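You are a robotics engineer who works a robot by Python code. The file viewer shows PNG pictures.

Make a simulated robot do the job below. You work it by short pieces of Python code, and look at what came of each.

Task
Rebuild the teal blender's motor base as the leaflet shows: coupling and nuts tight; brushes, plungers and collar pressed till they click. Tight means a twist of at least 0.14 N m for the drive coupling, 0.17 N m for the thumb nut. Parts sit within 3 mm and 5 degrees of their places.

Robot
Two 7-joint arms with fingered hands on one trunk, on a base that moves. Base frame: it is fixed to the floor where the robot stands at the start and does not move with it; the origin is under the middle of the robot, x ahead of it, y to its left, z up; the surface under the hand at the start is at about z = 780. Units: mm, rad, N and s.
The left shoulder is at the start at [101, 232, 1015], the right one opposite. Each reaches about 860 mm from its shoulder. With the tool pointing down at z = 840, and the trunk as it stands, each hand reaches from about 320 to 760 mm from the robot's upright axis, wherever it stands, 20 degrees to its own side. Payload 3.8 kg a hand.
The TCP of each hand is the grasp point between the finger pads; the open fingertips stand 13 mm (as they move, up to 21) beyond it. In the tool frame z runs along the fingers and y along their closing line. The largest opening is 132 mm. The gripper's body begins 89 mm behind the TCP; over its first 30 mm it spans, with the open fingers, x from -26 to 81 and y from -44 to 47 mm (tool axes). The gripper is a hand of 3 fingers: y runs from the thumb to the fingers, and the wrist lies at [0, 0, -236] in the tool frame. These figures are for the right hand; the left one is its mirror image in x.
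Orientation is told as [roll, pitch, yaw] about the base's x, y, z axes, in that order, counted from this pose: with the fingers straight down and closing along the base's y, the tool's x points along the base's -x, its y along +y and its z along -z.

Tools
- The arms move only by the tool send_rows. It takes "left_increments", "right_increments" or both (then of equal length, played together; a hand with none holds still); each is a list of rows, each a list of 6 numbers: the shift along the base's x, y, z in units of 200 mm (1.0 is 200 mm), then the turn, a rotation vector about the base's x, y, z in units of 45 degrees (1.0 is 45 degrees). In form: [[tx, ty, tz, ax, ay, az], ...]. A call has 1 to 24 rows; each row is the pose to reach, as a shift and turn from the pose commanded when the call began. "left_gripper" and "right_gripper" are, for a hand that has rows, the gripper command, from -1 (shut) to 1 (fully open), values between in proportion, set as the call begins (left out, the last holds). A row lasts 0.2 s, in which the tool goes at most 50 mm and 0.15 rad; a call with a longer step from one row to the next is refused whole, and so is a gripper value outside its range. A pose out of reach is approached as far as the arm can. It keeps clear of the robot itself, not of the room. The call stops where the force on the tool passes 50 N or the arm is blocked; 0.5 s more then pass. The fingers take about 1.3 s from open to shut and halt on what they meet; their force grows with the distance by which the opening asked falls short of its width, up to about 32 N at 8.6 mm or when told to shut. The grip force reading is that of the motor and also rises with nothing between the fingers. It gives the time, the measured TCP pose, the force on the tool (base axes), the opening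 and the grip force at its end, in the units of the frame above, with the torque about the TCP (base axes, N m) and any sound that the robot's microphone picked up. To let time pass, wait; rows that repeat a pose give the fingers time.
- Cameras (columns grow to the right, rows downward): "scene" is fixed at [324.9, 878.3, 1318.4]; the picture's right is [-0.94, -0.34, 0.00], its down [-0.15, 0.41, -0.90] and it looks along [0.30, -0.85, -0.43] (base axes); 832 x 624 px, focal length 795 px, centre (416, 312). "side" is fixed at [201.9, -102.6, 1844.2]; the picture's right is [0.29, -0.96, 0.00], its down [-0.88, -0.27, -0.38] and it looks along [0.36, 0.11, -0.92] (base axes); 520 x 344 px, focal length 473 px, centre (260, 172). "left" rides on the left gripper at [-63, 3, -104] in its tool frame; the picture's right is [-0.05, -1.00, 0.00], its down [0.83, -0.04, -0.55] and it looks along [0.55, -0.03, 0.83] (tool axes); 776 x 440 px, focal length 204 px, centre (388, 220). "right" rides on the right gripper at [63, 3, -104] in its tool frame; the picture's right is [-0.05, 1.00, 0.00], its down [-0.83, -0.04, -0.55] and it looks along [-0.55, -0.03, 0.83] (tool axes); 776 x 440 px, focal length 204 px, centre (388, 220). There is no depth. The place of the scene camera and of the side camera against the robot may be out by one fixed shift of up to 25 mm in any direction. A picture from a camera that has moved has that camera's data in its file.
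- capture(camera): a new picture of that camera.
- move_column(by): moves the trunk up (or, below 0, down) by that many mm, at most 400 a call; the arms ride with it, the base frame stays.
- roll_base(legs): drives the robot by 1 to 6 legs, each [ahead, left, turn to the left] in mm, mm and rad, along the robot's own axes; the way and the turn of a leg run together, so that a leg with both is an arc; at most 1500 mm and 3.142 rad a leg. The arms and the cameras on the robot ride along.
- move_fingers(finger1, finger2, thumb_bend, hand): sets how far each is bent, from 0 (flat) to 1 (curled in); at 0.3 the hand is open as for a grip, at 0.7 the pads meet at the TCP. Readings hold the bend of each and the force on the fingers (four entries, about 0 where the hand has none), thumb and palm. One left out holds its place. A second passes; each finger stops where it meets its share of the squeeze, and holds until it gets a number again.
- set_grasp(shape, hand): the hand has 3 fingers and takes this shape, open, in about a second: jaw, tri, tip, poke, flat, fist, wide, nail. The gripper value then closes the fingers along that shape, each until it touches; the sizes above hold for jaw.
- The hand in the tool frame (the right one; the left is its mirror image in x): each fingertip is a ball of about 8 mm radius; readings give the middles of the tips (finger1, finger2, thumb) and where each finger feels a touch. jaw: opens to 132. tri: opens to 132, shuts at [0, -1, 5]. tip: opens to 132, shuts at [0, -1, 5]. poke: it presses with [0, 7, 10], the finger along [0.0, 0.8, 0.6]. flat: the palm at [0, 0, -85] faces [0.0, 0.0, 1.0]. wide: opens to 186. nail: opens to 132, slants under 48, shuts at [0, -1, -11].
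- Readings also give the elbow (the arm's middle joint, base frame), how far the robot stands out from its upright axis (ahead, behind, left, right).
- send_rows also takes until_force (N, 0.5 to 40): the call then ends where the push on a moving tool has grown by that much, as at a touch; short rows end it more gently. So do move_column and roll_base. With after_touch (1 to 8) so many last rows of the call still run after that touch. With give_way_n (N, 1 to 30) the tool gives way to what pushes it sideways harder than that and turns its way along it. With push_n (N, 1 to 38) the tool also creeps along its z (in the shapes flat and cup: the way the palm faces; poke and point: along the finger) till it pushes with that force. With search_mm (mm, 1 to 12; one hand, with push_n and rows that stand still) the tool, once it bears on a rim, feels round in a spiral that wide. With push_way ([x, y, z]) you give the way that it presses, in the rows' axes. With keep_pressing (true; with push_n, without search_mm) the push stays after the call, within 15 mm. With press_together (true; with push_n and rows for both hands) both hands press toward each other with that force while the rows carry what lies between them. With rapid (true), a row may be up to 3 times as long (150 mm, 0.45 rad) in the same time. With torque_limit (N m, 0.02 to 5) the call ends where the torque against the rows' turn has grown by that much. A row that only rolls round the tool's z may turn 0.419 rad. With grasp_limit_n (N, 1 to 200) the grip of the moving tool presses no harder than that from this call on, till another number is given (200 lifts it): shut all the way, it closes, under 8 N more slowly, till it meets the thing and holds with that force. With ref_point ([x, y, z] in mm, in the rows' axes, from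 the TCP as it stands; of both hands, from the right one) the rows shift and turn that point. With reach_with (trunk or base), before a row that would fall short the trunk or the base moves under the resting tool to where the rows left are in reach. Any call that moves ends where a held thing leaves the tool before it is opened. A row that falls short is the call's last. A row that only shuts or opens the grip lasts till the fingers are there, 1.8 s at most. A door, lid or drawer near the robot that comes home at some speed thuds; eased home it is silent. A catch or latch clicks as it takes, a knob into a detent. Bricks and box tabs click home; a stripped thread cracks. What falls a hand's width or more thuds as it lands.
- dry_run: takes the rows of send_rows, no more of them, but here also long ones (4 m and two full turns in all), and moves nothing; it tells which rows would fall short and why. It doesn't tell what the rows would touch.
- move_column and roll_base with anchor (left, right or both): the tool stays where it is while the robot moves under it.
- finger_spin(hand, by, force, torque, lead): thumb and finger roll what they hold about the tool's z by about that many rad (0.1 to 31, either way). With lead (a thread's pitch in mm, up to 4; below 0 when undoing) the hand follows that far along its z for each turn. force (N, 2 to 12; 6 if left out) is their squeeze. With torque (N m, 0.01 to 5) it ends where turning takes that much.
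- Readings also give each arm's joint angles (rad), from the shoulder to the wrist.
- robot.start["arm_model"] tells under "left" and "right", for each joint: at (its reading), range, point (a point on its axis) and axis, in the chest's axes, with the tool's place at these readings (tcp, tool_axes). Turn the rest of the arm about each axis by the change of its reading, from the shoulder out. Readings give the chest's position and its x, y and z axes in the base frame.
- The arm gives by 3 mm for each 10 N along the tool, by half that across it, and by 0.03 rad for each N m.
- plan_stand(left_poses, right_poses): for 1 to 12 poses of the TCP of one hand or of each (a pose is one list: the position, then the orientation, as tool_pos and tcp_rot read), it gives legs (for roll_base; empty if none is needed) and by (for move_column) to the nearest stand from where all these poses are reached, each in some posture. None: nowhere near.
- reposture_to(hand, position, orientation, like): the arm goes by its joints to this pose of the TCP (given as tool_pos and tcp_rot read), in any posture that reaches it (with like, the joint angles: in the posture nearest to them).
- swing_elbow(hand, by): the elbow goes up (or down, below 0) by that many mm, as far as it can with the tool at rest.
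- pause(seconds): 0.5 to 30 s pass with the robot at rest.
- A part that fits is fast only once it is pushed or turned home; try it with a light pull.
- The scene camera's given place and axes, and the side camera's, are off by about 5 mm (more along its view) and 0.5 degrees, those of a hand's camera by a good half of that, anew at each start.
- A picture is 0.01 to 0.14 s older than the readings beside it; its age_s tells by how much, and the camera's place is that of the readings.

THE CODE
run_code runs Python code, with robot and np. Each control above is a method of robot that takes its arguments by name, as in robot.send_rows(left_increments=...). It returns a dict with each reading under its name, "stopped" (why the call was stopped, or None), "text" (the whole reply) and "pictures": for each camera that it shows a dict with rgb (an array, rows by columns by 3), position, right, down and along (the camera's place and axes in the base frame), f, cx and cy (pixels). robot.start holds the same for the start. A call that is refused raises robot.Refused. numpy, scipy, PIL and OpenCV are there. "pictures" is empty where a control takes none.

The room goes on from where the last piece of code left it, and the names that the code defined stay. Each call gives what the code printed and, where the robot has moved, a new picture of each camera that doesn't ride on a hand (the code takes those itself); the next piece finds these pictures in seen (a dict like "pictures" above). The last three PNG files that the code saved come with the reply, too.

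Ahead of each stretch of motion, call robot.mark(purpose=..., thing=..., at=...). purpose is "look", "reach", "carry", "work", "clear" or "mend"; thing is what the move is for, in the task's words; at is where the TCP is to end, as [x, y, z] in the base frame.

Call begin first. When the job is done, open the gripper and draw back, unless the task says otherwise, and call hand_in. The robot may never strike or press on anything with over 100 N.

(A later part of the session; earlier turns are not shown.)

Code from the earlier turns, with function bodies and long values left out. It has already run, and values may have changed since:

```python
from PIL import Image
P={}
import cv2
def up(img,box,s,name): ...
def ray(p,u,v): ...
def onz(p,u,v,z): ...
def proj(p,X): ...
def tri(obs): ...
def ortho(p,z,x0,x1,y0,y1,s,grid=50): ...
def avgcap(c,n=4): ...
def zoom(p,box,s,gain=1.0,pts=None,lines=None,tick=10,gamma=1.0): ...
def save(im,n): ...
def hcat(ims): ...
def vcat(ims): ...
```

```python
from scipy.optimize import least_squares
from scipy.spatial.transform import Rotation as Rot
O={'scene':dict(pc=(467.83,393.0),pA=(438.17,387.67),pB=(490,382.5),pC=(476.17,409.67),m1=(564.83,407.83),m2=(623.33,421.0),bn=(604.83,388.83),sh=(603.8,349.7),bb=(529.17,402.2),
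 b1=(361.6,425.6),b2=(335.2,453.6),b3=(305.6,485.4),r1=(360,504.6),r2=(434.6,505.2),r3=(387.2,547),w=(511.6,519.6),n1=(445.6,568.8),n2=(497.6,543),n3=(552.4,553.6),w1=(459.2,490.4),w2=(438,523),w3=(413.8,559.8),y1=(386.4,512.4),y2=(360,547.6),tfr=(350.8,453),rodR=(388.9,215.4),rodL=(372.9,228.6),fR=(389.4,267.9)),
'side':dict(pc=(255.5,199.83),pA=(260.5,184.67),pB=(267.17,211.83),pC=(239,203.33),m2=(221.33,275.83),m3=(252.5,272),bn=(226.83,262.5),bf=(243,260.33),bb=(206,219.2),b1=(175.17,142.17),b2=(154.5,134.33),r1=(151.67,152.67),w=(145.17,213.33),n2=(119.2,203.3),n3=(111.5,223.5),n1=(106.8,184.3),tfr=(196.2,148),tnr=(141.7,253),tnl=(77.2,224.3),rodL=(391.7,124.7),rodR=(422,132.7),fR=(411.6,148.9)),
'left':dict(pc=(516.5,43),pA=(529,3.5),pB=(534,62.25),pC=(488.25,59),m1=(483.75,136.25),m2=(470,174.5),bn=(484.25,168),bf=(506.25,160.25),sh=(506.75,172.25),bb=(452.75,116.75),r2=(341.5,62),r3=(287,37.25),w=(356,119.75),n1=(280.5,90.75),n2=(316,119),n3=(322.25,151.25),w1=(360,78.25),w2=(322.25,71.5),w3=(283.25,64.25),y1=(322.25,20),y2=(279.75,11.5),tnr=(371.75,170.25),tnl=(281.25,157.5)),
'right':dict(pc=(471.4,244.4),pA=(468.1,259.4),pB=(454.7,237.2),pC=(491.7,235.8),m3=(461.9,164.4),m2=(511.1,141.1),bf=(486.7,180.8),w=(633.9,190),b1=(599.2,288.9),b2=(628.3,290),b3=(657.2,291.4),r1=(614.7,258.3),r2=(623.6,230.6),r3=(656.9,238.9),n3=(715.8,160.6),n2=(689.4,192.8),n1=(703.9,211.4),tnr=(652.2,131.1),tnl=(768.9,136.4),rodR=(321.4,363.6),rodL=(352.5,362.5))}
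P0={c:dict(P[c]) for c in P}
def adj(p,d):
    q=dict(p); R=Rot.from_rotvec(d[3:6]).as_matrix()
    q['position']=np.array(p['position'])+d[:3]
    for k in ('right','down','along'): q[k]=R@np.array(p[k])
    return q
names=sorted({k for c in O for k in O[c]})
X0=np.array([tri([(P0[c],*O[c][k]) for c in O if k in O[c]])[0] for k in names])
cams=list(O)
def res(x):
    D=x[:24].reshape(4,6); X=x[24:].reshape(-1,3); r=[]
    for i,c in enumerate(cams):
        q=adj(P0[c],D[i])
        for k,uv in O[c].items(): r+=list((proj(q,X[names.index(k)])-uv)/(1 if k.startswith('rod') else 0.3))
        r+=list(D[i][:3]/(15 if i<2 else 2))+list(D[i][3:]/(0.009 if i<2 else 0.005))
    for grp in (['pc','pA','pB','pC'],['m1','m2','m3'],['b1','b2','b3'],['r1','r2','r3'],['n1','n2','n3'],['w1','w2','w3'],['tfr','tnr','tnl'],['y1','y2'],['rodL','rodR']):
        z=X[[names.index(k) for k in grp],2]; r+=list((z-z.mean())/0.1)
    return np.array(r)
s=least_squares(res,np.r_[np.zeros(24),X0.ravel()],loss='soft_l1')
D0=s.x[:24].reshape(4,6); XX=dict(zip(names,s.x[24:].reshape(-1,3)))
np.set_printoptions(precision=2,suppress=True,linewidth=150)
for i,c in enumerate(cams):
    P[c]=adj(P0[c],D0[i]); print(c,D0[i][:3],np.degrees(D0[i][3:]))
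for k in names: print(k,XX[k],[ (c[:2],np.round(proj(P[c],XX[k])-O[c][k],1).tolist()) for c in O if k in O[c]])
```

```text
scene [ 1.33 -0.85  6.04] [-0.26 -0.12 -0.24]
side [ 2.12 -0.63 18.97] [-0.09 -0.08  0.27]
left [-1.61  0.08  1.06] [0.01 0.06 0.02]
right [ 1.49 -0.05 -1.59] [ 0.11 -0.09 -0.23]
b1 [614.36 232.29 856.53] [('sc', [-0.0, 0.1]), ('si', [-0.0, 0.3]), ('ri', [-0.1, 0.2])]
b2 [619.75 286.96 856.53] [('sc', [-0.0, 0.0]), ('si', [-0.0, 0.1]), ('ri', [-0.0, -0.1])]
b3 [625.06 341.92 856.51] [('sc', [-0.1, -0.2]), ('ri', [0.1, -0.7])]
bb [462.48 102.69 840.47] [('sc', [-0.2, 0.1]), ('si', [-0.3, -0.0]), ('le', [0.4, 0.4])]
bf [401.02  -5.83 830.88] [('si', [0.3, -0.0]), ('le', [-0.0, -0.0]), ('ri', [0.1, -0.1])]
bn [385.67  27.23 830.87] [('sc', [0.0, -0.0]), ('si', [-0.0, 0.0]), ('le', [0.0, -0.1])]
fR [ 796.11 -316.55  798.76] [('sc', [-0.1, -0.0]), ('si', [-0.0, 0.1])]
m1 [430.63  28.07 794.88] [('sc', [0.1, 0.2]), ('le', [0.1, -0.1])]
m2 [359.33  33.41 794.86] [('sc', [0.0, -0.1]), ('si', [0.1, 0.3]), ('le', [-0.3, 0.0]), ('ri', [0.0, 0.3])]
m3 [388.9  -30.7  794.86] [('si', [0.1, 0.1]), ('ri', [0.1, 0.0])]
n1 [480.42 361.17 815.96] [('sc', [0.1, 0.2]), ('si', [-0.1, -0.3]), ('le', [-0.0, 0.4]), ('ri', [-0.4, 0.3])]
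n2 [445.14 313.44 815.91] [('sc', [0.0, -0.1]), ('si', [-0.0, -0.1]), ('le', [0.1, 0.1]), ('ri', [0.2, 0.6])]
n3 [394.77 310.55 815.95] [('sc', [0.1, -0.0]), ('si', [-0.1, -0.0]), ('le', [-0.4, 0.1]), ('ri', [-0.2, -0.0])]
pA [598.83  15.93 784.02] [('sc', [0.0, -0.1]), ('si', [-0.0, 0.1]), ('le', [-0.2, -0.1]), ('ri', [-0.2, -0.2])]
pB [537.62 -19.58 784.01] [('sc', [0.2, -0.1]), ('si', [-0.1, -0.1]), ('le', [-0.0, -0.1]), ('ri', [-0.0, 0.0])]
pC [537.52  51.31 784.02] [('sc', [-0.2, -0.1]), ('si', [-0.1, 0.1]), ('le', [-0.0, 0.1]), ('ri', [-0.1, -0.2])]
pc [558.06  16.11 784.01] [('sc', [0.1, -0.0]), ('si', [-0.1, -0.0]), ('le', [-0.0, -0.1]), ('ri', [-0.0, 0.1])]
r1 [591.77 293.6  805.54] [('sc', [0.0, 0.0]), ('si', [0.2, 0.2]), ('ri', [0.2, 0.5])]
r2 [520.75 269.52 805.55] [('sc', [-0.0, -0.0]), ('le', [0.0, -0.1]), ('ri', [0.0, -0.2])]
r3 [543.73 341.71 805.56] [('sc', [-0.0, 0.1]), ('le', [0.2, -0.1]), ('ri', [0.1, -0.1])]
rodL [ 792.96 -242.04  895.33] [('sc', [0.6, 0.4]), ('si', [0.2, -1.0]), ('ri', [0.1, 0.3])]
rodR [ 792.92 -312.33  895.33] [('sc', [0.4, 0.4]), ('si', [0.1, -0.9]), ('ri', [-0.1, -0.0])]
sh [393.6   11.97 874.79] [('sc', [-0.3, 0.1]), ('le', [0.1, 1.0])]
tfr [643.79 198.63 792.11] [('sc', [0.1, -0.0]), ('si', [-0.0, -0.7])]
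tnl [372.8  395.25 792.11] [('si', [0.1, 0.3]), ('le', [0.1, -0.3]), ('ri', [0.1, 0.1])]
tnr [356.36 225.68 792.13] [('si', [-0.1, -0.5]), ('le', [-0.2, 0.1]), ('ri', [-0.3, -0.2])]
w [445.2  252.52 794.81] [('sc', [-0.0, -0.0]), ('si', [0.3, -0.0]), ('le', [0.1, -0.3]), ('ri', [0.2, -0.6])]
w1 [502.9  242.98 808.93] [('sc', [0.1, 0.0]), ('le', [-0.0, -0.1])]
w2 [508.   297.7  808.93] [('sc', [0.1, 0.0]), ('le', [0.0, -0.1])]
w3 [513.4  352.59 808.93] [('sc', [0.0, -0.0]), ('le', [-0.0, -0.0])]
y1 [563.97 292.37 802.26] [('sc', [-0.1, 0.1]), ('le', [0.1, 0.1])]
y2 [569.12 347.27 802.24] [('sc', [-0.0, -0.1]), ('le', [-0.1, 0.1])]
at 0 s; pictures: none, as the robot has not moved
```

```python
from scipy.ndimage import map_coordinates, gaussian_filter
def circ(c,r,n=64,R=None):
    t=np.linspace(0,2*np.pi,n+1); q=np.stack([r*np.cos(t),r*np.sin(t),0*t],-1)
    if R is not None: q=q@R.T
    return q+np.asarray(c,float)
def samp(p,uv):
    im=p.get('f32',p['rgb']).astype(float)
    return np.stack([map_coordinates(im[...,k],[uv[...,1]-0.5,uv[...,0]-0.5],order=1,mode='nearest') for k in range(3)],-1)
def edgepts(p,uv,nrm,w=2.0,ming=6):
    # strongest colour edge along the normal, sub-pixel
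    ts=np.arange(-w-1,w+1.001,0.25)
    pr=samp(p,uv[:,None,:]+ts[None,:,None]*nrm[:,None,:])
    g=np.linalg.norm(pr[:,4:]-pr[:,:-4],axis=-1); tt=ts[2:-2]
    out=[];wt=[]
    for i in range(len(uv)):
        gi=g[i]*np.exp(-0.5*(tt/(1.5*w))**2); j=gi.argmax()
        lo,hi=max(j-4,0),min(j+5,len(tt)); ww=np.clip(g[i][lo:hi]-0.5*g[i][j],0,None)
        t=(ww*tt[lo:hi]).sum()/max(ww.sum(),1e-9)
        out.append(uv[i]+t*nrm[i]); wt.append(0 if (g[i][j]<ming or j==0 or j==len(tt)-1) else min(1,g[i][j]/30))
    return np.array(out),np.array(wt)
def arc(c,r,a0=0,a1=360,n=40,R=None):
    t=np.radians(np.linspace(a0,a1,n)); q=np.stack([r*np.cos(t),r*np.sin(t),0*t],-1)
    if R is not None: q=q@R.T
    return q+np.asarray(c,float)
def camaz(p,c): d=p['position'][:2]-np.asarray(c)[:2]; return np.degrees(np.arctan2(d[1],d[0]))
def near(p,c,r,half=80,n=30): a=camaz(p,c); return arc(c,r,a-half,a+half,n)
def far(p,c,r,half=80,n=30): a=camaz(p,c)+180; return arc(c,r,a-half,a+half,n)
def sil(p,c,r,z0,z1,n=12):
    d=np.linalg.norm(p['position'][:2]-np.asarray(c)[:2]); a=np.radians(camaz(p,c)); b=np.arccos(min(r/d,1))
    return [np.stack([np.full(n,c[0]+r*np.cos(a+s*b)),np.full(n,c[1]+r*np.sin(a+s*b)),np.linspace(z0,z1,n)],-1) for s in (1,-1)]
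def fit(model,x0,ws=(3,2,1.5,1.2,1.2),prior=None,verbose=True):
    # model(x) -> list of (picture, Nx3 curve)
    x=np.array(x0,float)
    for w in ws:
        E=[]
        for p,C in model(x):
            uv=proj(p,C); t=np.gradient(uv,axis=0); n=np.stack([t[:,1],-t[:,0]],-1); n/=np.linalg.norm(n,axis=1)[:,None]+1e-9
            e,wt=edgepts(p,uv,n,w)
            H,W=p['rgb'].shape[:2]; wt=wt*((uv[:,0]>2)&(uv[:,0]<W-2)&(uv[:,1]>2)&(uv[:,1]<H-2))
            E.append((e,n,wt))
        def rs(x):
            r=[((proj(p,C)-e)*n).sum(1)*wt for (p,C),(e,n,wt) in zip(model(x),E)]
            r.append((x-np.array(x0))*(0.01 if prior is None else 0.3/np.array(prior)))
            return np.concatenate(r)
        s=least_squares(rs,x,loss='cauchy',f_scale=0.3); x=s.x
    if verbose: print('fit',x,'medres %.2f'%np.median(np.abs(s.fun[s.fun!=0])))
    return x
def show(model,x,p,s=6,pad=10,gain=1.3,extra=None):
    L=[proj(p,C) for q,C in model(x) if q is p]; A=np.vstack(L)
    return zoom(p,(A[:,0].min()-pad,A[:,1].min()-pad,A[:,0].max()+pad,A[:,1].max()+pad),s,gain,lines=L+(extra or []),tick=0)
sc,si,le,ri=P['scene'],P['side'],P['left'],P['right']
def m_h(x):
    c=x[:2];o=[]
    for p in (sc,le,ri):
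        o+=[(p,arc([*c,x[3]],x[2],n=60)),(p,arc([*c,x[3]],x[4],n=60)),(p,near(p,[*c,x[5]],x[2],60))]
    return o
xh=fit(m_h,[435,-122,58,868,54,780])
def m_c(x):
    c=x[:2];o=[]
    for p in (sc,si,le,ri):
        o+=[(p,far(p,[*c,x[3]],x[2])),(p,near(p,[*c,x[5]],x[2],70))]+[(p,C) for C in sil(p,c,x[2],785,808)]
        if p is not si: o+=[(p,far(p,[*c,x[5]],x[4],50))]
    return o
xc=fit(m_c,[610,-117,58,812,51,780])
def m_p(x):
    c=x[:2];o=[]
    for p in (sc,si,le,ri):
        o+=[(p,far(p,[*c,x[3]],x[2])),(p,near(p,[*c,x[4]],x[2],70))]
    return o
xp=fit(m_p,[558,16,58,784,780])
save(hcat([show(m_h,xh,p,5) for p in (sc,le,ri)]),'a.png')
save(hcat([show(m_c,xc,p,5) for p in (sc,si,le,ri)]),'b.png')
save(hcat([show(m_p,xp,p,5) for p in (sc,si,le,ri)]),'c.png')
```

```text
fit [ 428.87 -128.79   57.91  867.3    57.82  777.25] medres 0.36
fit [ 612.73 -118.52   58.94  814.48   57.46  779.2 ] medres 0.18
fit [558.23  15.25  60.25 782.97 778.8 ] medres 0.20
at 0 s; pictures: a.png, c.png
```

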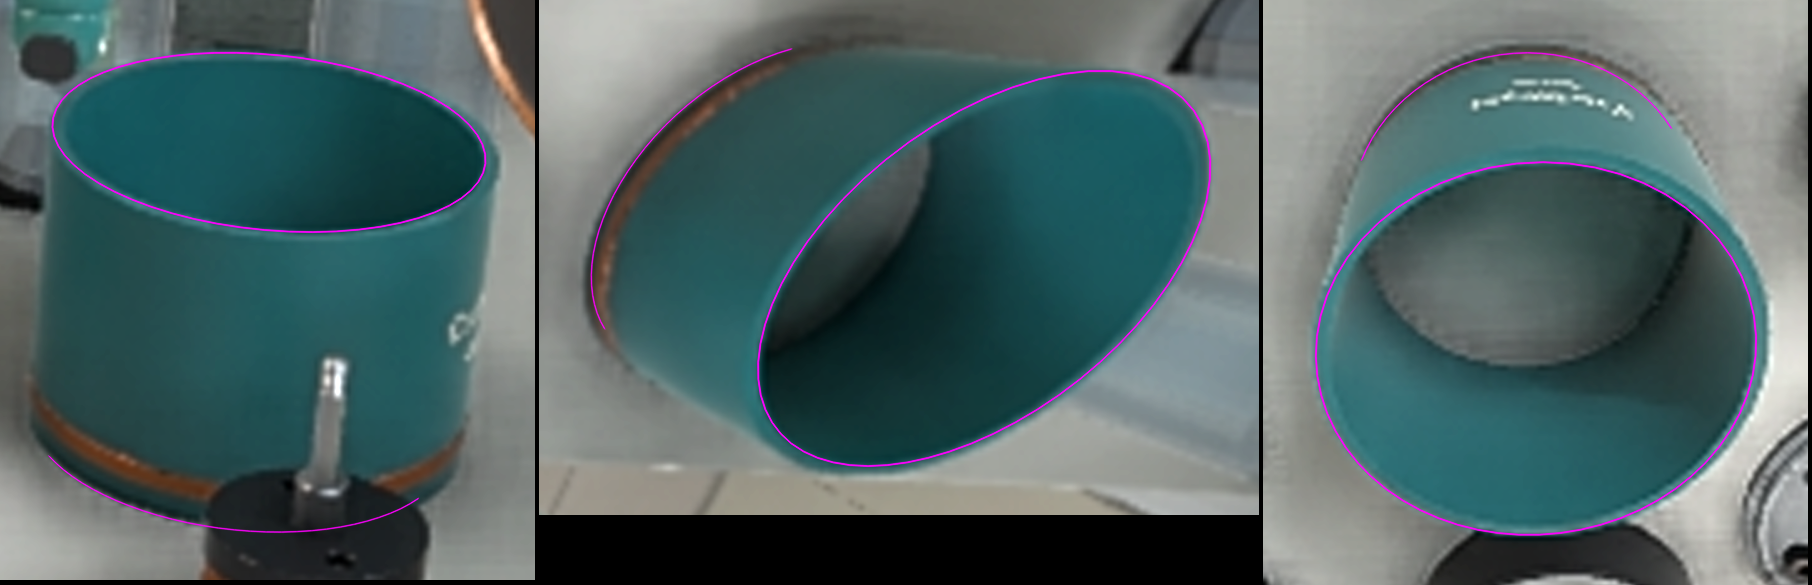

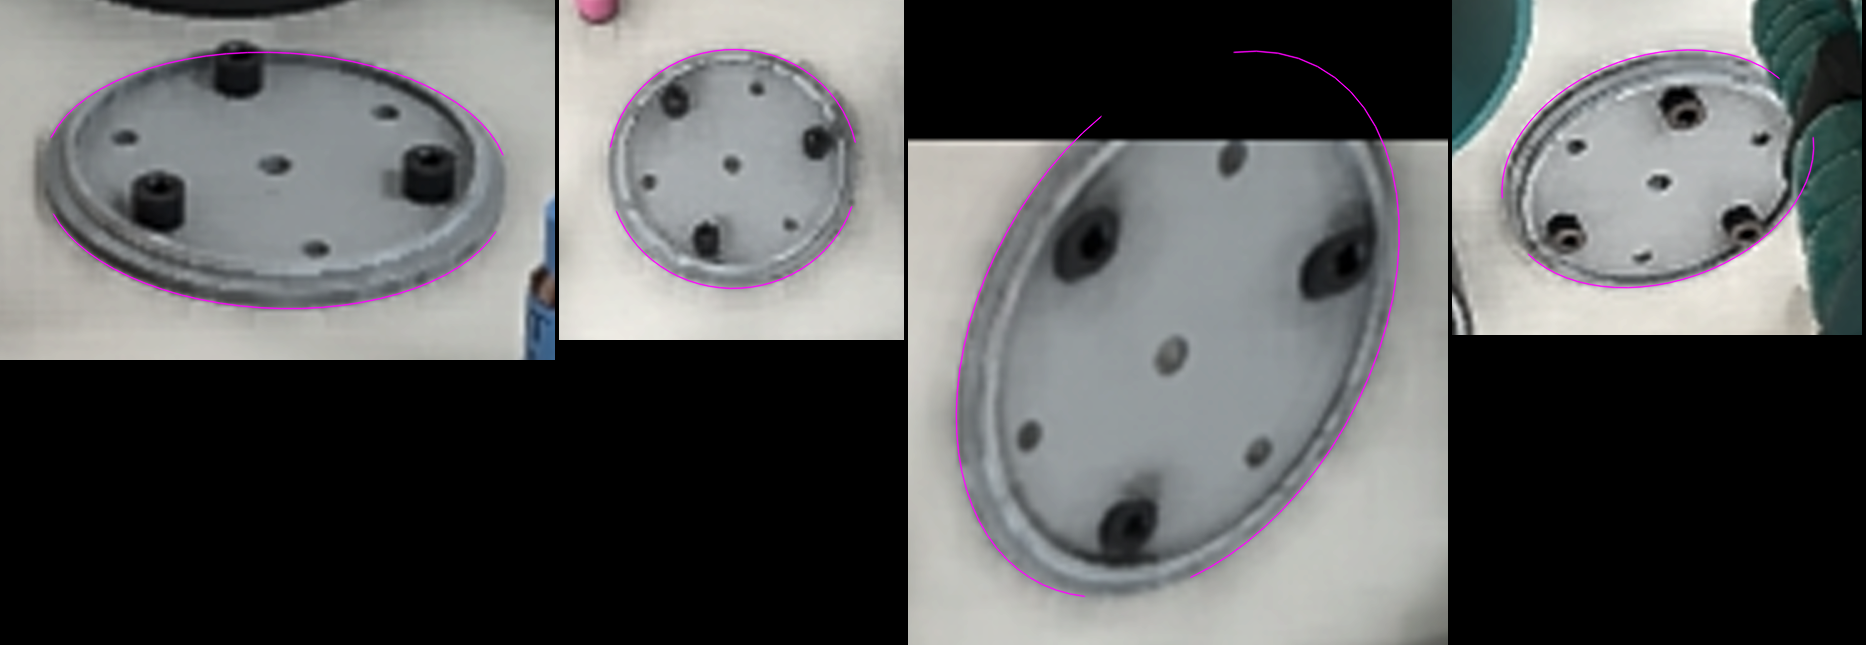

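```python
def m_h(x):
    c=x[:2];o=[]
    for p in (sc,le,ri):
        o+=[(p,far(p,[*c,x[3]],x[2])),(p,near(p,[*c,x[3]],x[4])),(p,near(p,[*c,x[5]],x[2],60))]+[(p,C) for C in sil(p,c,x[2],795,860)]
    return o
xh=fit(m_h,[427,-128.5,60,868,56.5,779.5],ws=(1.5,1.2,1,1))
def m_b(x):
    c=x[:2];o=[]
    a=camaz(sc,c)
    o+=[(sc,arc([*c,779.5],x[2],a+25,a+80,15))]
    for p in (si,ri):
        o+=[(p,near(p,[*c,779.5],x[2],70))]
    o+=[(si,far(si,[*c,x[3]],x[2],70))]
    return o
xb=fit(m_b,[815,-279,60,790])
def m_m(x):
    c=x[:2];o=[]
    for p in (sc,si,le):
        o+=[(p,far(p,[*c,x[3]],x[2]))]
    o+=[(sc,near(sc,[*c,x[4]],x[2]))]+[(sc,C) for C in sil(sc,c,x[2],822,829)]
    return o
xm=fit(m_m,[393,10.5,27,831,821])
save(hcat([show(m_h,xh,p,5) for p in (sc,le,ri)]),'a.png')
save(hcat([show(m_b,xb,p,8,15) for p in (sc,si,ri)]),'b.png')
save(hcat([show(m_m,xm,p,7,22) for p in (sc,si,le)]),'c.png')
print(tri([(sc,448.8,282.5),(si,402.3,190.1)]), onz(sc,448.8,288.5,779.5))
```

```text
fit [ 427.32 -127.37   59.41  867.5    55.83  779.16] medres 0.20
fit [ 816.91 -278.29   56.97  792.25] medres 0.31
fit [392.91  10.48  26.54 830.47 820.54] medres 0.14
(array([ 687.5 , -317.29,  786.03]), [array([0.2, 0.1]), array([ 0. , -0.1])]) [ 684.65 -307.48  779.5 ]
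at 0 s; pictures: a.png, b.png, c.png
```

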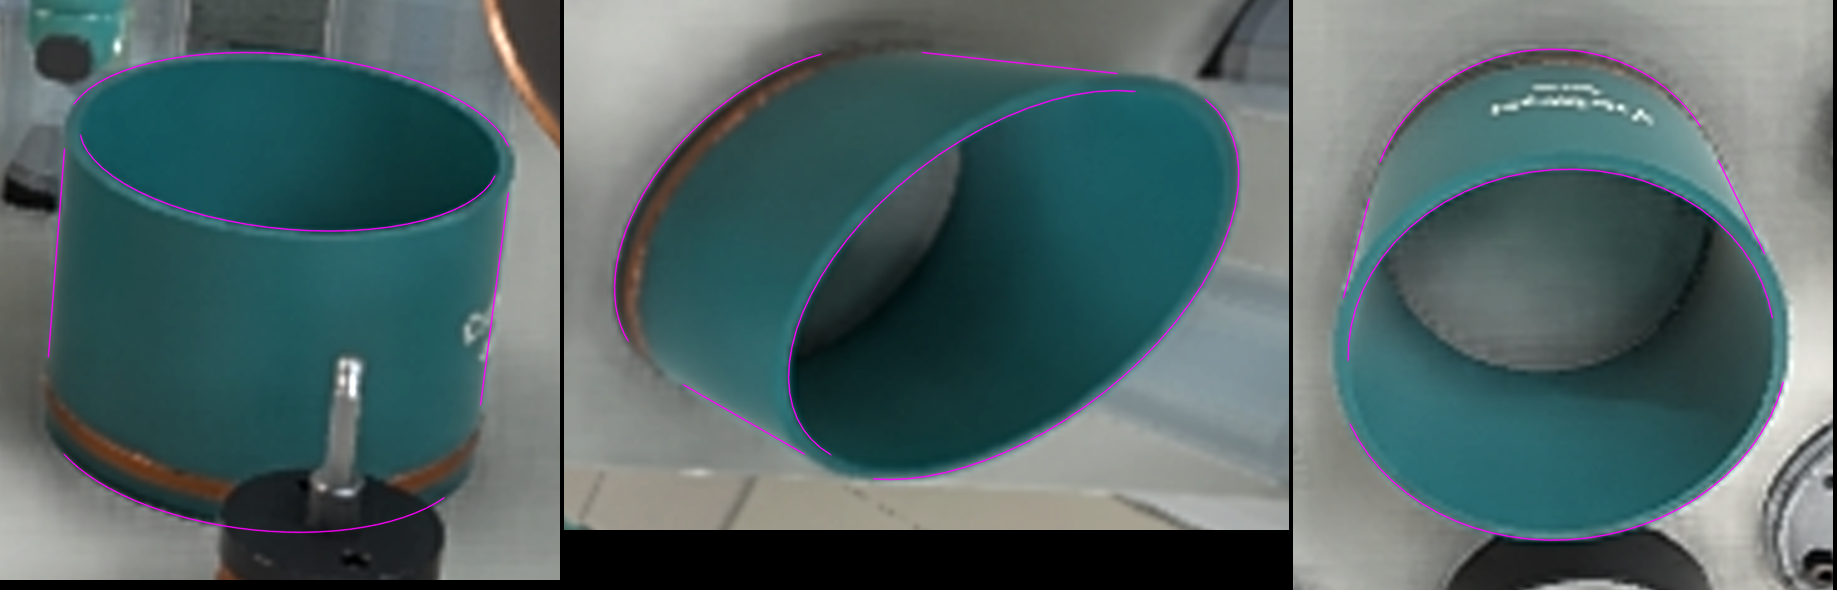

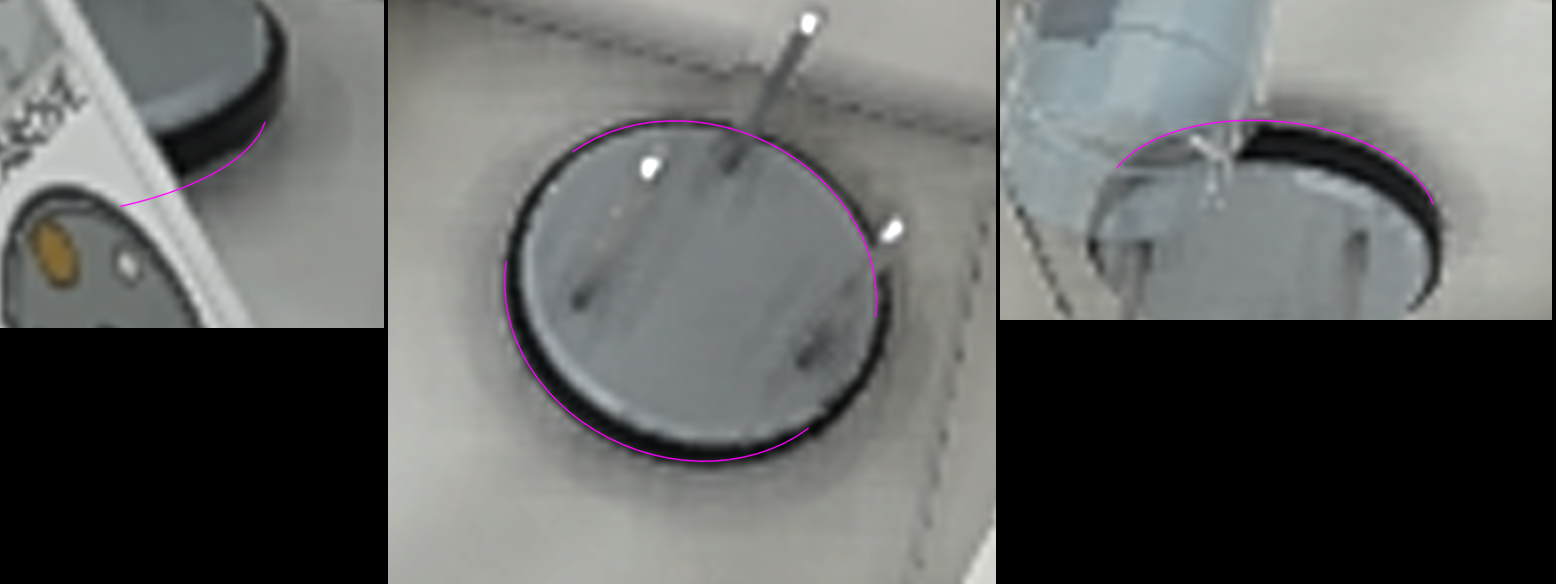

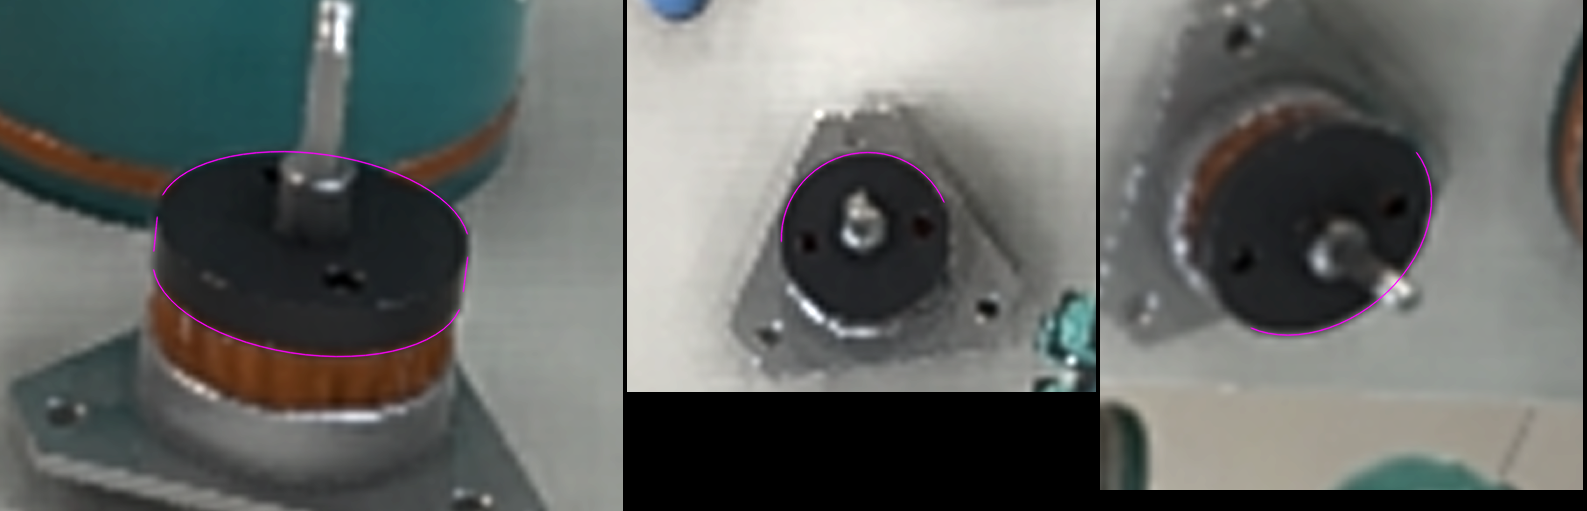

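```python
from scipy.spatial.transform import Slerp
R0=np.diag([-1.,1,-1])
ST=dict(robot.start)
def Rrpy(rpy): return Rot.from_euler('xyz',rpy).as_matrix()@R0
def RY(yaw,pitch=0,roll=0): return Rrpy(np.radians([roll,pitch,yaw]))
def rpy(R): return Rot.from_matrix(R@R0.T).as_euler('xyz')
def pose(h,st=None):
    st=st or ST; return np.array(st[h+'_tool_pos'],float),Rrpy(st[h+'_tcp_rot'])
def upd(r,show=True,hands=('left','right')):
    for k,v in r.items():
        if k not in('pictures',): ST[k]=v
    if show:
        print('t',r.get('time_s'),'stopped:',r.get('stopped'))
        known=set(robot.start.keys())
        for k in r:
            if k not in known: print('  ',k,r[k])
        for h in hands:
            print('  ',h,ST[h+'_tool_pos'],np.round(np.degrees(ST[h+'_tcp_rot']),2),'F',ST[h+'_wrist_force'],'M',ST[h+'_moment'],'gap',ST[h+'_finger_gap'],'gf',ST[h+'_grip_force'],'ff',ST[h+'_finger forces'])
    return r
def path(h,wps,step=40.,astep=0.13,n=None,blend=True):
    p0,Ra=pose(h); Ps=[p0];Rs=[Ra]
    for w in wps:
        Ps.append(np.array(w[0],float)); Rs.append(w[1] if w[1] is not None else Rs[-1])
    L=[0]
    for i in range(1,len(Ps)):
        L.append(L[-1]+max(np.linalg.norm(Ps[i]-Ps[i-1])/step,Rot.from_matrix(Rs[i]@Rs[i-1].T).magnitude()/astep,1e-3))
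    L=np.array(L); T=L[-1]
    if n is None: n=max(1,int(np.ceil(T+(1.5 if T>2 else 0))))
    # trapezoid timing
    v=np.ones(n)
    if n>=4: v[0]=v[-1]=0.4; v[1]=v[-2]=0.85
    s=np.cumsum(v)/v.sum()*T; s=np.clip(s,0,T)
    Ps=np.array(Ps); f=lambda s:np.stack([np.interp(s,L,Ps[:,k]) for k in range(3)],-1)
    pp=f(s)
    if blend and len(Ps)>2:
        d=np.minimum(0.6,np.minimum(s,T-s)); pp=(f(s-d)+2*pp+f(s+d))/4
    rr=Slerp(L,Rot.from_matrix(np.array(Rs)))(s)
    return [list((pp[i]-p0)/200)+list((rr[i]*Rot.from_matrix(Ra).inv()).as_rotvec()/(np.pi/4)) for i in range(n)]
def tolist(rows): return [[float(v) for v in r] for r in rows]
def dry(h,wps,**k):
    rows=tolist(path(h,wps,**k))
    if len(rows)>24: rows=[rows[int(round(i))] for i in np.linspace(0,len(rows)-1,24)]
    r=robot.dry_run(**{h+'_increments':rows}); print(len(rows),r['text'][:700]); return r
print(tri([(si,379.4,200.7),(ri,331,292)]))
jb=onz(si,376,221,780); print(jb)
for ph in (-35,-45,-55):
    dry('right',[([600,-270,1020],RY(0,ph)),([793,-278,960],RY(0,ph)),([793,-278,872],RY(0,ph)),([793,-278,1030],RY(0,ph)),([520,128,1030],RY(35,ph)),([520,128,872],RY(35,ph))])
save(hcat([zoom(sc,(440,60,660,330),4,1.5,tick=20),zoom(si,(300,90,460,330),4.5,1.2,tick=20)]),'a.png')
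```

```text
(array([ 621.72, -264.68,  837.42]), [array([1.1, 0.8]), array([1.6, 0.3])])
[ 593.75 -273.34  780.  ]
24 every row is in reach
right fingertips at the last pose, as now bent (base frame): [[472.0, 184.0, 861.0], [488.0, 195.0, 875.0], [565.0, 67.0, 869.0]]
24 every row is in reach
right fingertips at the last pose, as now bent (base frame): [[474.0, 185.0, 860.0], [488.0, 195.0, 877.0], [566.0, 68.0, 869.0]]
24 every row is in reach
right fingertips at the last pose, as now bent (base frame): [[476.0, 186.0, 860.0], [487.0, 194.0, 879.0], [566.0, 68.0, 870.0]]
at 0 s; pictures: scene, side, a.png
```

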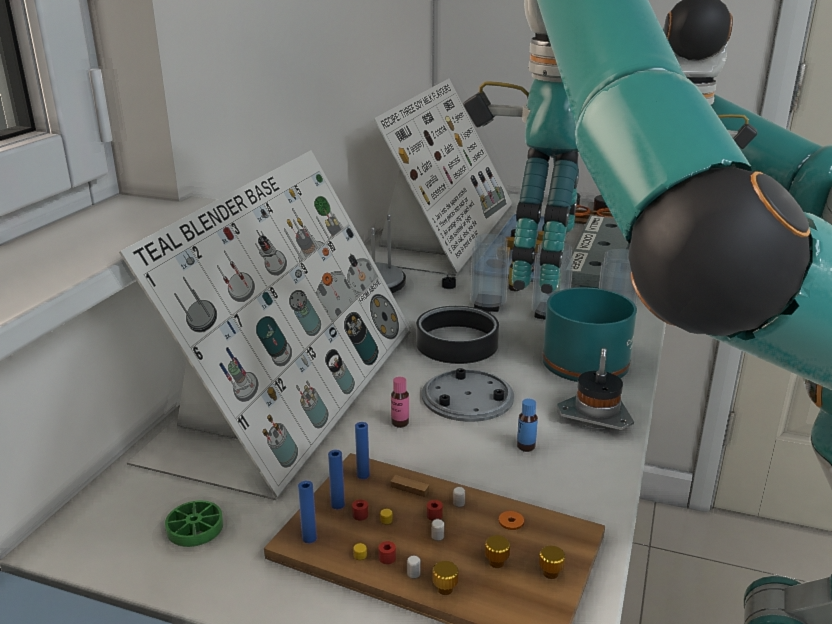

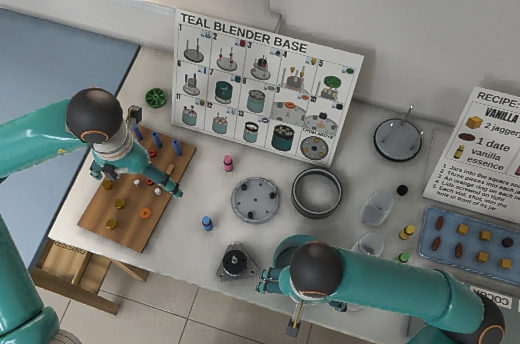

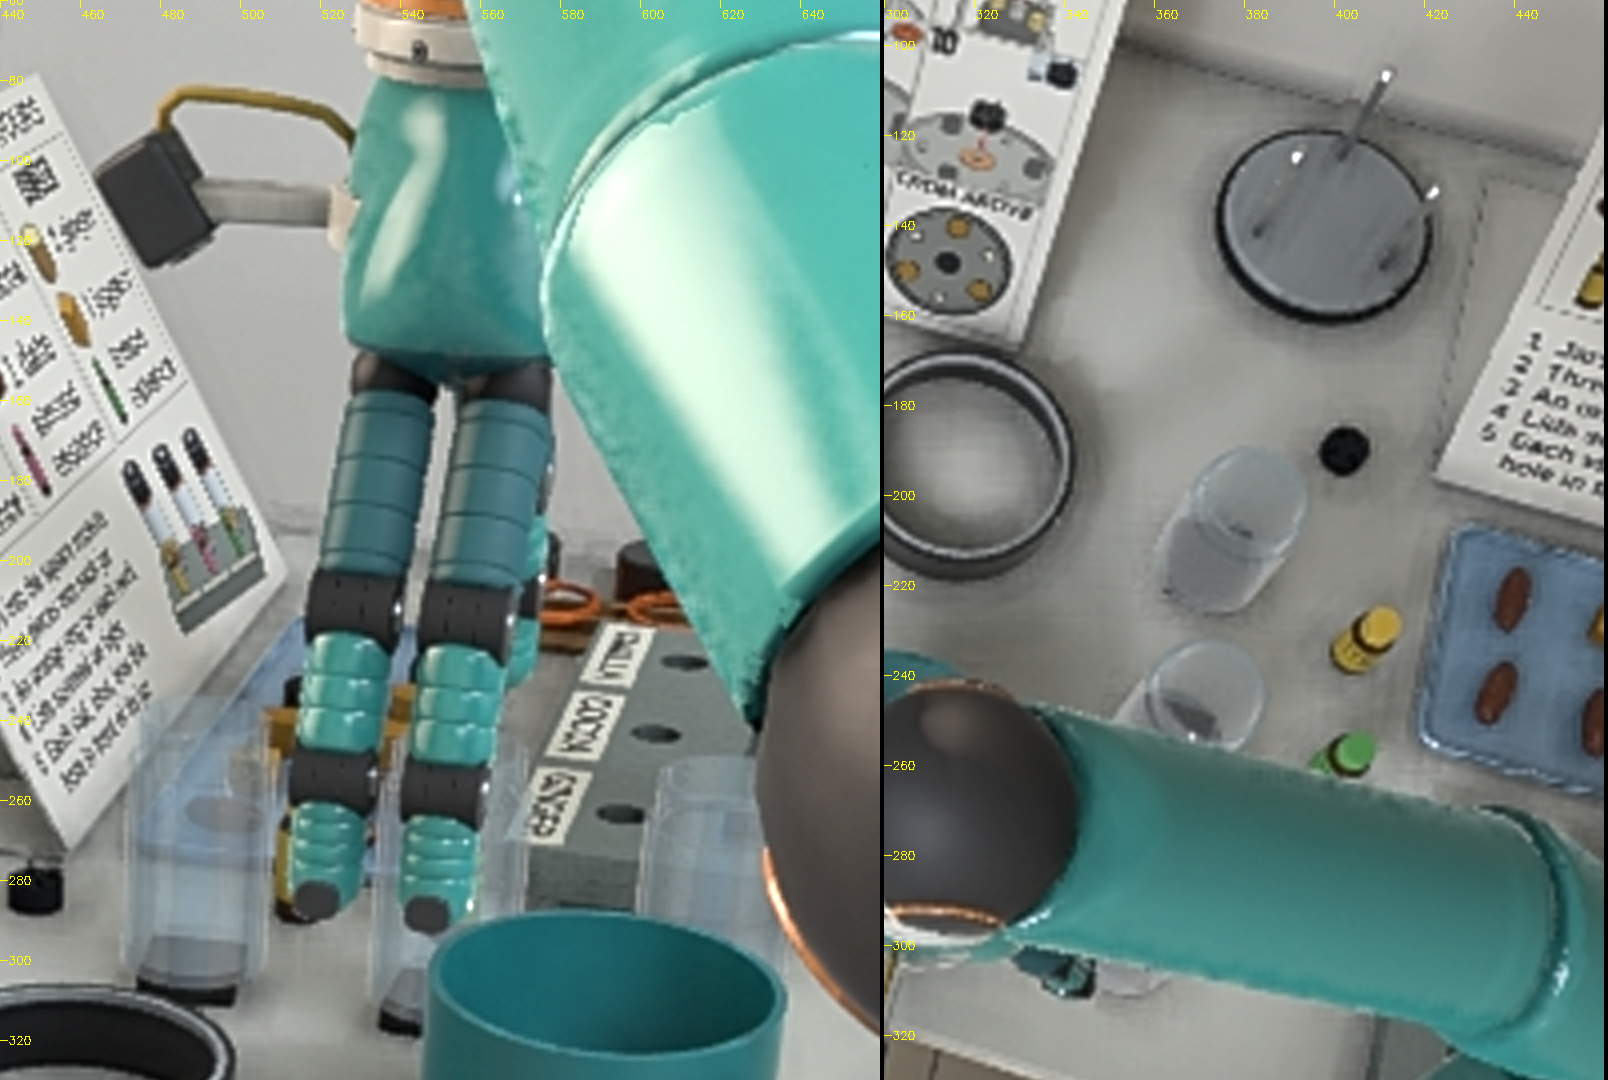

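```python
print(tri([(si,379.8,203.3),(sc,489,240)]))
robot.mark(purpose='reach',thing='red spacer',at=[544,342,806])
r=upd(robot.set_grasp(shape='tip',hand='left'))
print(r['text'])
p=avgcap('left',3); save(zoom(p,(100,100,676,440),2.6,1.4,tick=0),'a.png')
```

```text
(array([ 600.17, -254.98,  893.3 ]), [array([ 0.4, -2.4]), array([3.1, 1.5])])
t 0.9 stopped: None
   left [439.0, 197.1, 1069.7] [-0.23  0.    0.11] F [-0.3, 0.3, 0.0] M [-0.02, 0.03, 0.0] gap 131.9 gf 0.1 ff [0.1, 0.1, 0.0, 0.1, 0.0, 0.0]
   right [343.7, -139.3, 990.5] [ 0.06 -0.11  0.  ] F [0.8, -0.3, -0.2] M [-0.01, -0.01, 0.02] gap 131.7 gf 0.1 ff [0.0, 0.0, 0.0, 0.1, 0.0, 0.0]
time_s: 0.9
left_tool_pos: [439.0, 197.1, 1069.7]
left_tcp_rot: [-0.004, 0.0, 0.002]
left_wrist_force: [-0.3, 0.3, 0.0]
left_moment: [-0.02, 0.03, 0.0]
left_finger_gap: 131.9
left_grip_force: 0.1
left_shape: tip
left_bend: [0.3, 0.3, 0.3]
left_finger forces: [0.1, 0.1, 0.0, 0.1, 0.0, 0.0]
left_fingertips: [[-11.9, 74.6, 5.5], [12.0, 73.8, 5.5], [-0.9, -74.5, 4.5]]
left_joint angles: [2.573, 1.307, -1.206, 1.731, -0.993, 2.011, -0.412]
left_elbow: [312.4, 427.3, 1166.5]
right_tool_pos: [343.7, -139.3, 990.5]
right_tcp_rot: [0.001, -0.002, 0.0]
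right_wrist_force: [0.8, -0.3, -0.2]
right_moment: [-0.01, -0.01, 0.02]
right_finger_gap: 131.7
right_grip_force: 0.1
right_shape: jaw
right_bend: [0.3, 0.3, 0.3]
right_finger forces: [0.0, 0.0, 0.0, 0.1, 0.0, 0.0]
right_fingertips: [[12.1, 73.5, 4.8], [-11.7, 74.3, 4.7], [0.3, -74.9, 3.7]]
right_joint angles: [2.159, 1.119, -0.681, 2.182, 2.182, -2.011, 0.182]
right_elbow: [368.7, -401.8, 1083.2]
trunk travel left (down, up): [-300.0, 182.0]
robot x, y, heading: [-0.7, 3.0, 0.005]
stands out: [525.0, 289.0, 498.0, 477.0]
chest position: [55.3, -0.8, 1002.0]
chest axes: [[0.8432, 0.0, -0.5375], [0.0, 1.0, 0.0], [0.5375, 0.0, 0.8432]]
at 1 s; pictures: scene, side, a.png
```

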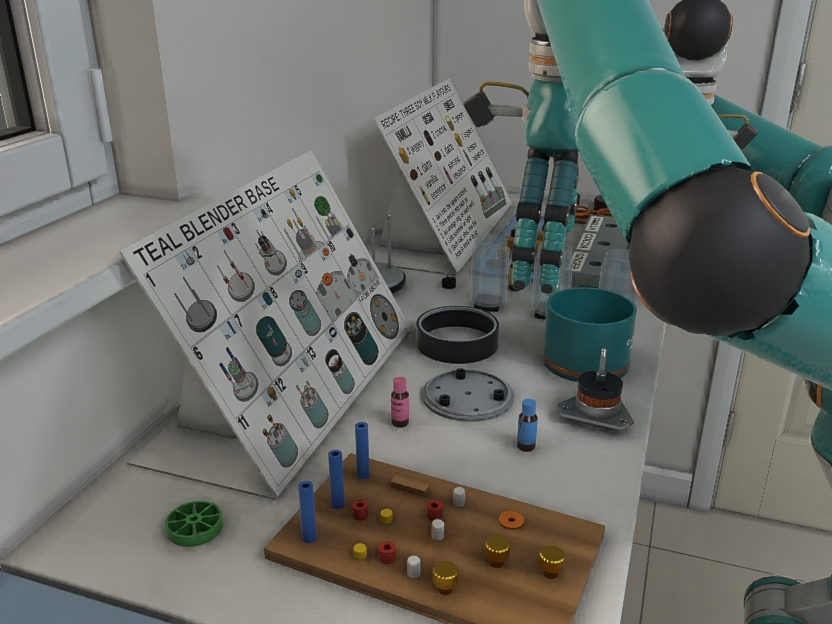

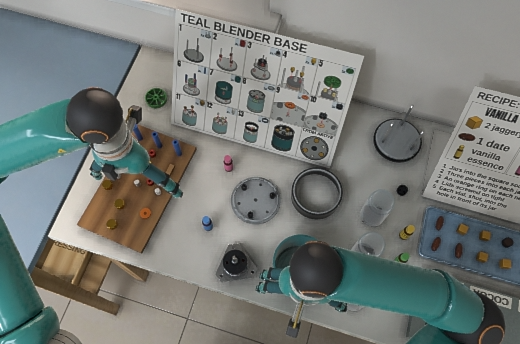

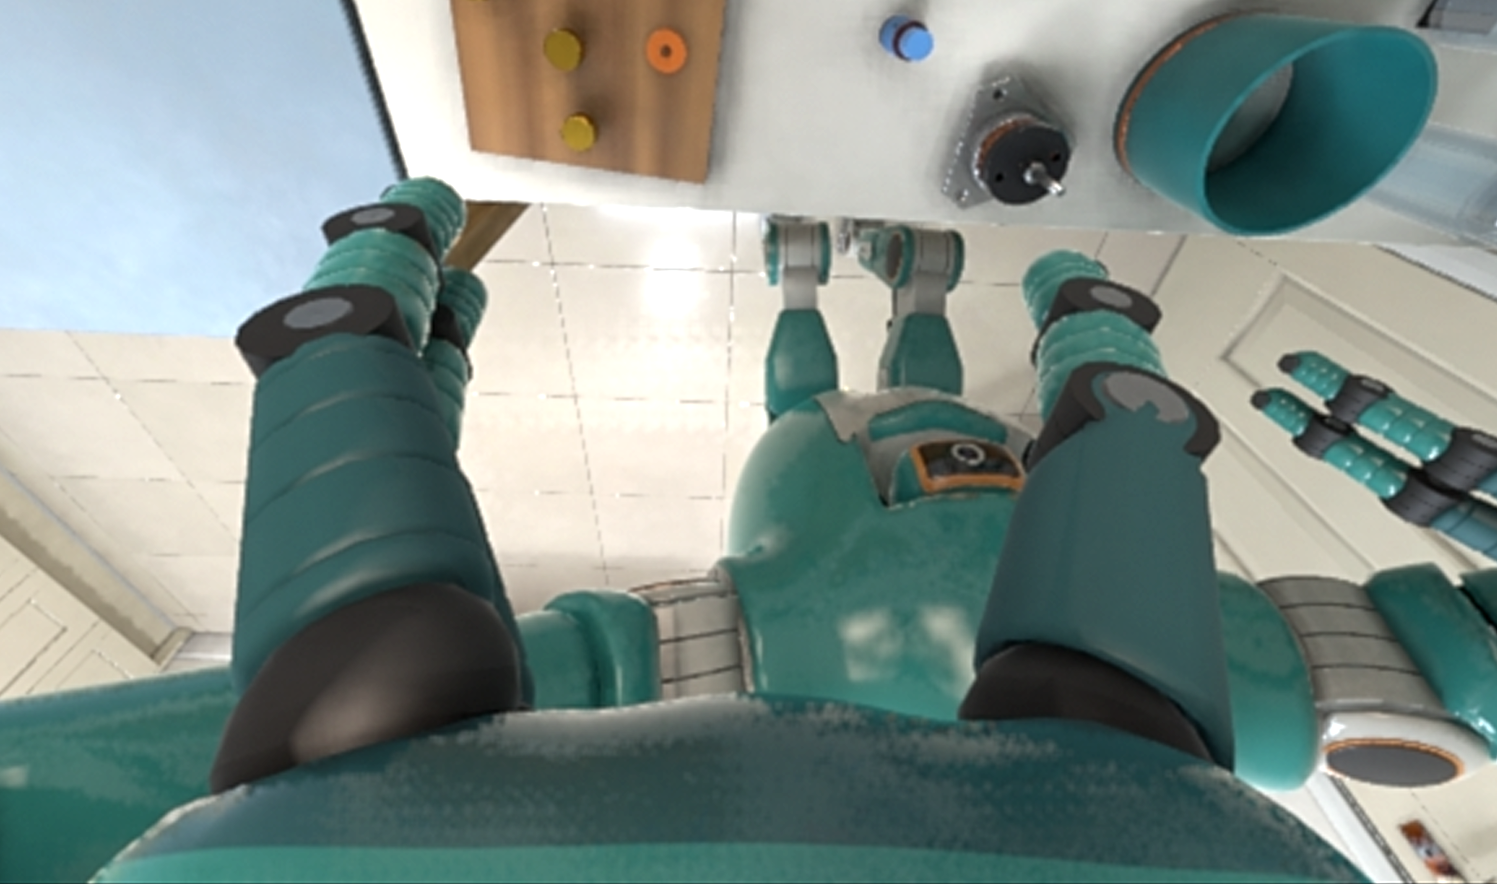

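```python
def gv(mm): return float(np.clip(2*mm/132-1,-1,1))
def go(left=None,right=None,lg=None,rg=None,step=40.,astep=0.13,n=None,hold=0,show=True,**kw):
    W={h:w for h,w in (('left',left),('right',right)) if w is not None}
    if n is None: n=max(len(path(h,w,step,astep)) for h,w in W.items())
    a={}
    for h,w in W.items():
        rows=path(h,w,step,astep,n=n); a[h+'_increments']=tolist(rows+[rows[-1]]*hold)
    if lg is not None: a['left_gripper']=gv(lg)
    if rg is not None: a['right_gripper']=gv(rg)
    r=robot.send_rows(**a,**kw); upd(r,show,list(W)); return r
LOG=[]
def cap(c,n=3,tag=None):
    p=avgcap(c,n); p['cam']=c; p['st']=dict(ST); p['tag']=tag; p['raw']={k:np.array(p[k]) for k in ('position','right','down','along')}
    LOG.append(p); return calib(p)
# mount corrections, in the camera's own axes for the hand cameras
def camR(p): return np.stack([p['right'],p['down'],p['along']],1)
CAL={c:D0[i].copy() for i,c in enumerate(cams)}
for c in ('left','right'):
    Rc=camR(P0[c]); CAL[c]=np.r_[Rc.T@CAL[c][:3],Rc.T@CAL[c][3:]]
def calib(p,d=None):
    c=p['cam']; q=dict(p); q.update(p['raw']); d=CAL[c] if d is None else d
    if c in('left','right'):
        Rc=camR(q); d=np.r_[Rc@d[:3],Rc@d[3:]]
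    return adj(q,d)
robot.mark(purpose='reach',thing='foot plate with the tie rods',at=[793,-278,872])
r=go(right=[([620,-262,1015],RY(0,-35)),([765,-278,945],RY(0,-45))],rg=104,
     left=[([530,330,960],RY(0)),([543.7,341.7,880],RY(0))],lg=27)
print(r['text'])
pr=cap('right');pl=cap('left')
save(zoom(pr,(0,0,776,440),2.2,1.1,tick=50),'a.png');save(zoom(pl,(0,0,776,440),2.2,1.3,tick=50),'b.png')
```

```text
t 4.2 stopped: None
   left joints allow a turn about the tool's z of [1.92, -4.014]
   right joints allow a turn about the tool's z of [5.411, -2.094]
   left [545.4, 342.0, 879.6] [-0.11  0.    0.11] F [0.1, 0.2, 0.2] M [-0.03, -0.03, -0.04] gap 27.8 gf 0.0 ff [0.1, 0.0, 0.0, 0.0, 0.0, 0.1]
   right [765.7, -277.1, 945.7] [ -0.34 -44.81   0.46] F [-0.7, -0.6, 0.3] M [-0.01, 0.04, 0.01] gap 102.0 gf 0.1 ff [0.1, 0.0, 0.0, 0.0, 0.1, 0.1]
time_s: 4.2
left_tool_pos: [545.4, 342.0, 879.6]
left_tcp_rot: [-0.002, 0.0, 0.002]
left_wrist_force: [0.1, 0.2, 0.2]
left_moment: [-0.03, -0.03, -0.04]
left_finger_gap: 27.8
left_grip_force: 0.0
left_shape: tip
left_bend: [0.62, 0.62, 0.62]
left_finger forces: [0.1, 0.0, 0.0, 0.0, 0.0, 0.1]
left_fingertips: [[-12.3, 21.1, 5.2], [11.9, 21.6, 5.0], [0.1, -21.6, 4.2]]
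left_joint angles: [2.199, 1.518, -1.443, 1.634, -1.316, 1.63, -0.962]
left_elbow: [283.1, 489.5, 1090.1]
right_tool_pos: [765.7, -277.1, 945.7]
right_tcp_rot: [-0.006, -0.782, 0.008]
right_wrist_force: [-0.7, -0.6, 0.3]
right_moment: [-0.01, 0.04, 0.01]
right_finger_gap: 102.0
right_grip_force: 0.1
right_shape: jaw
right_bend: [0.39, 0.39, 0.4]
right_finger forces: [0.1, 0.0, 0.0, 0.0, 0.1, 0.1]
right_fingertips: [[12.2, 60.5, 5.0], [-12.2, 59.8, 5.3], [0.3, -60.8, 3.6]]
right_joint angles: [2.004, 1.225, -1.091, 1.419, 1.152, -1.176, -0.855]
right_elbow: [355.5, -436.3, 1046.8]
left joints allow a turn about the tool's z of: [1.92, -4.014]
right joints allow a turn about the tool's z of: [5.411, -2.094]
trunk travel left (down, up): [-300.0, 182.0]
robot x, y, heading: [-0.7, 3.0, 0.005]
stands out: [789.0, 289.0, 560.0, 505.0]
chest position: [55.1, -0.8, 1002.5]
chest axes: [[0.8436, 0.0, -0.537], [0.0, 1.0, 0.0], [0.537, 0.0, 0.8436]]
at 4 s; pictures: scene, side, a.png, b.png
```

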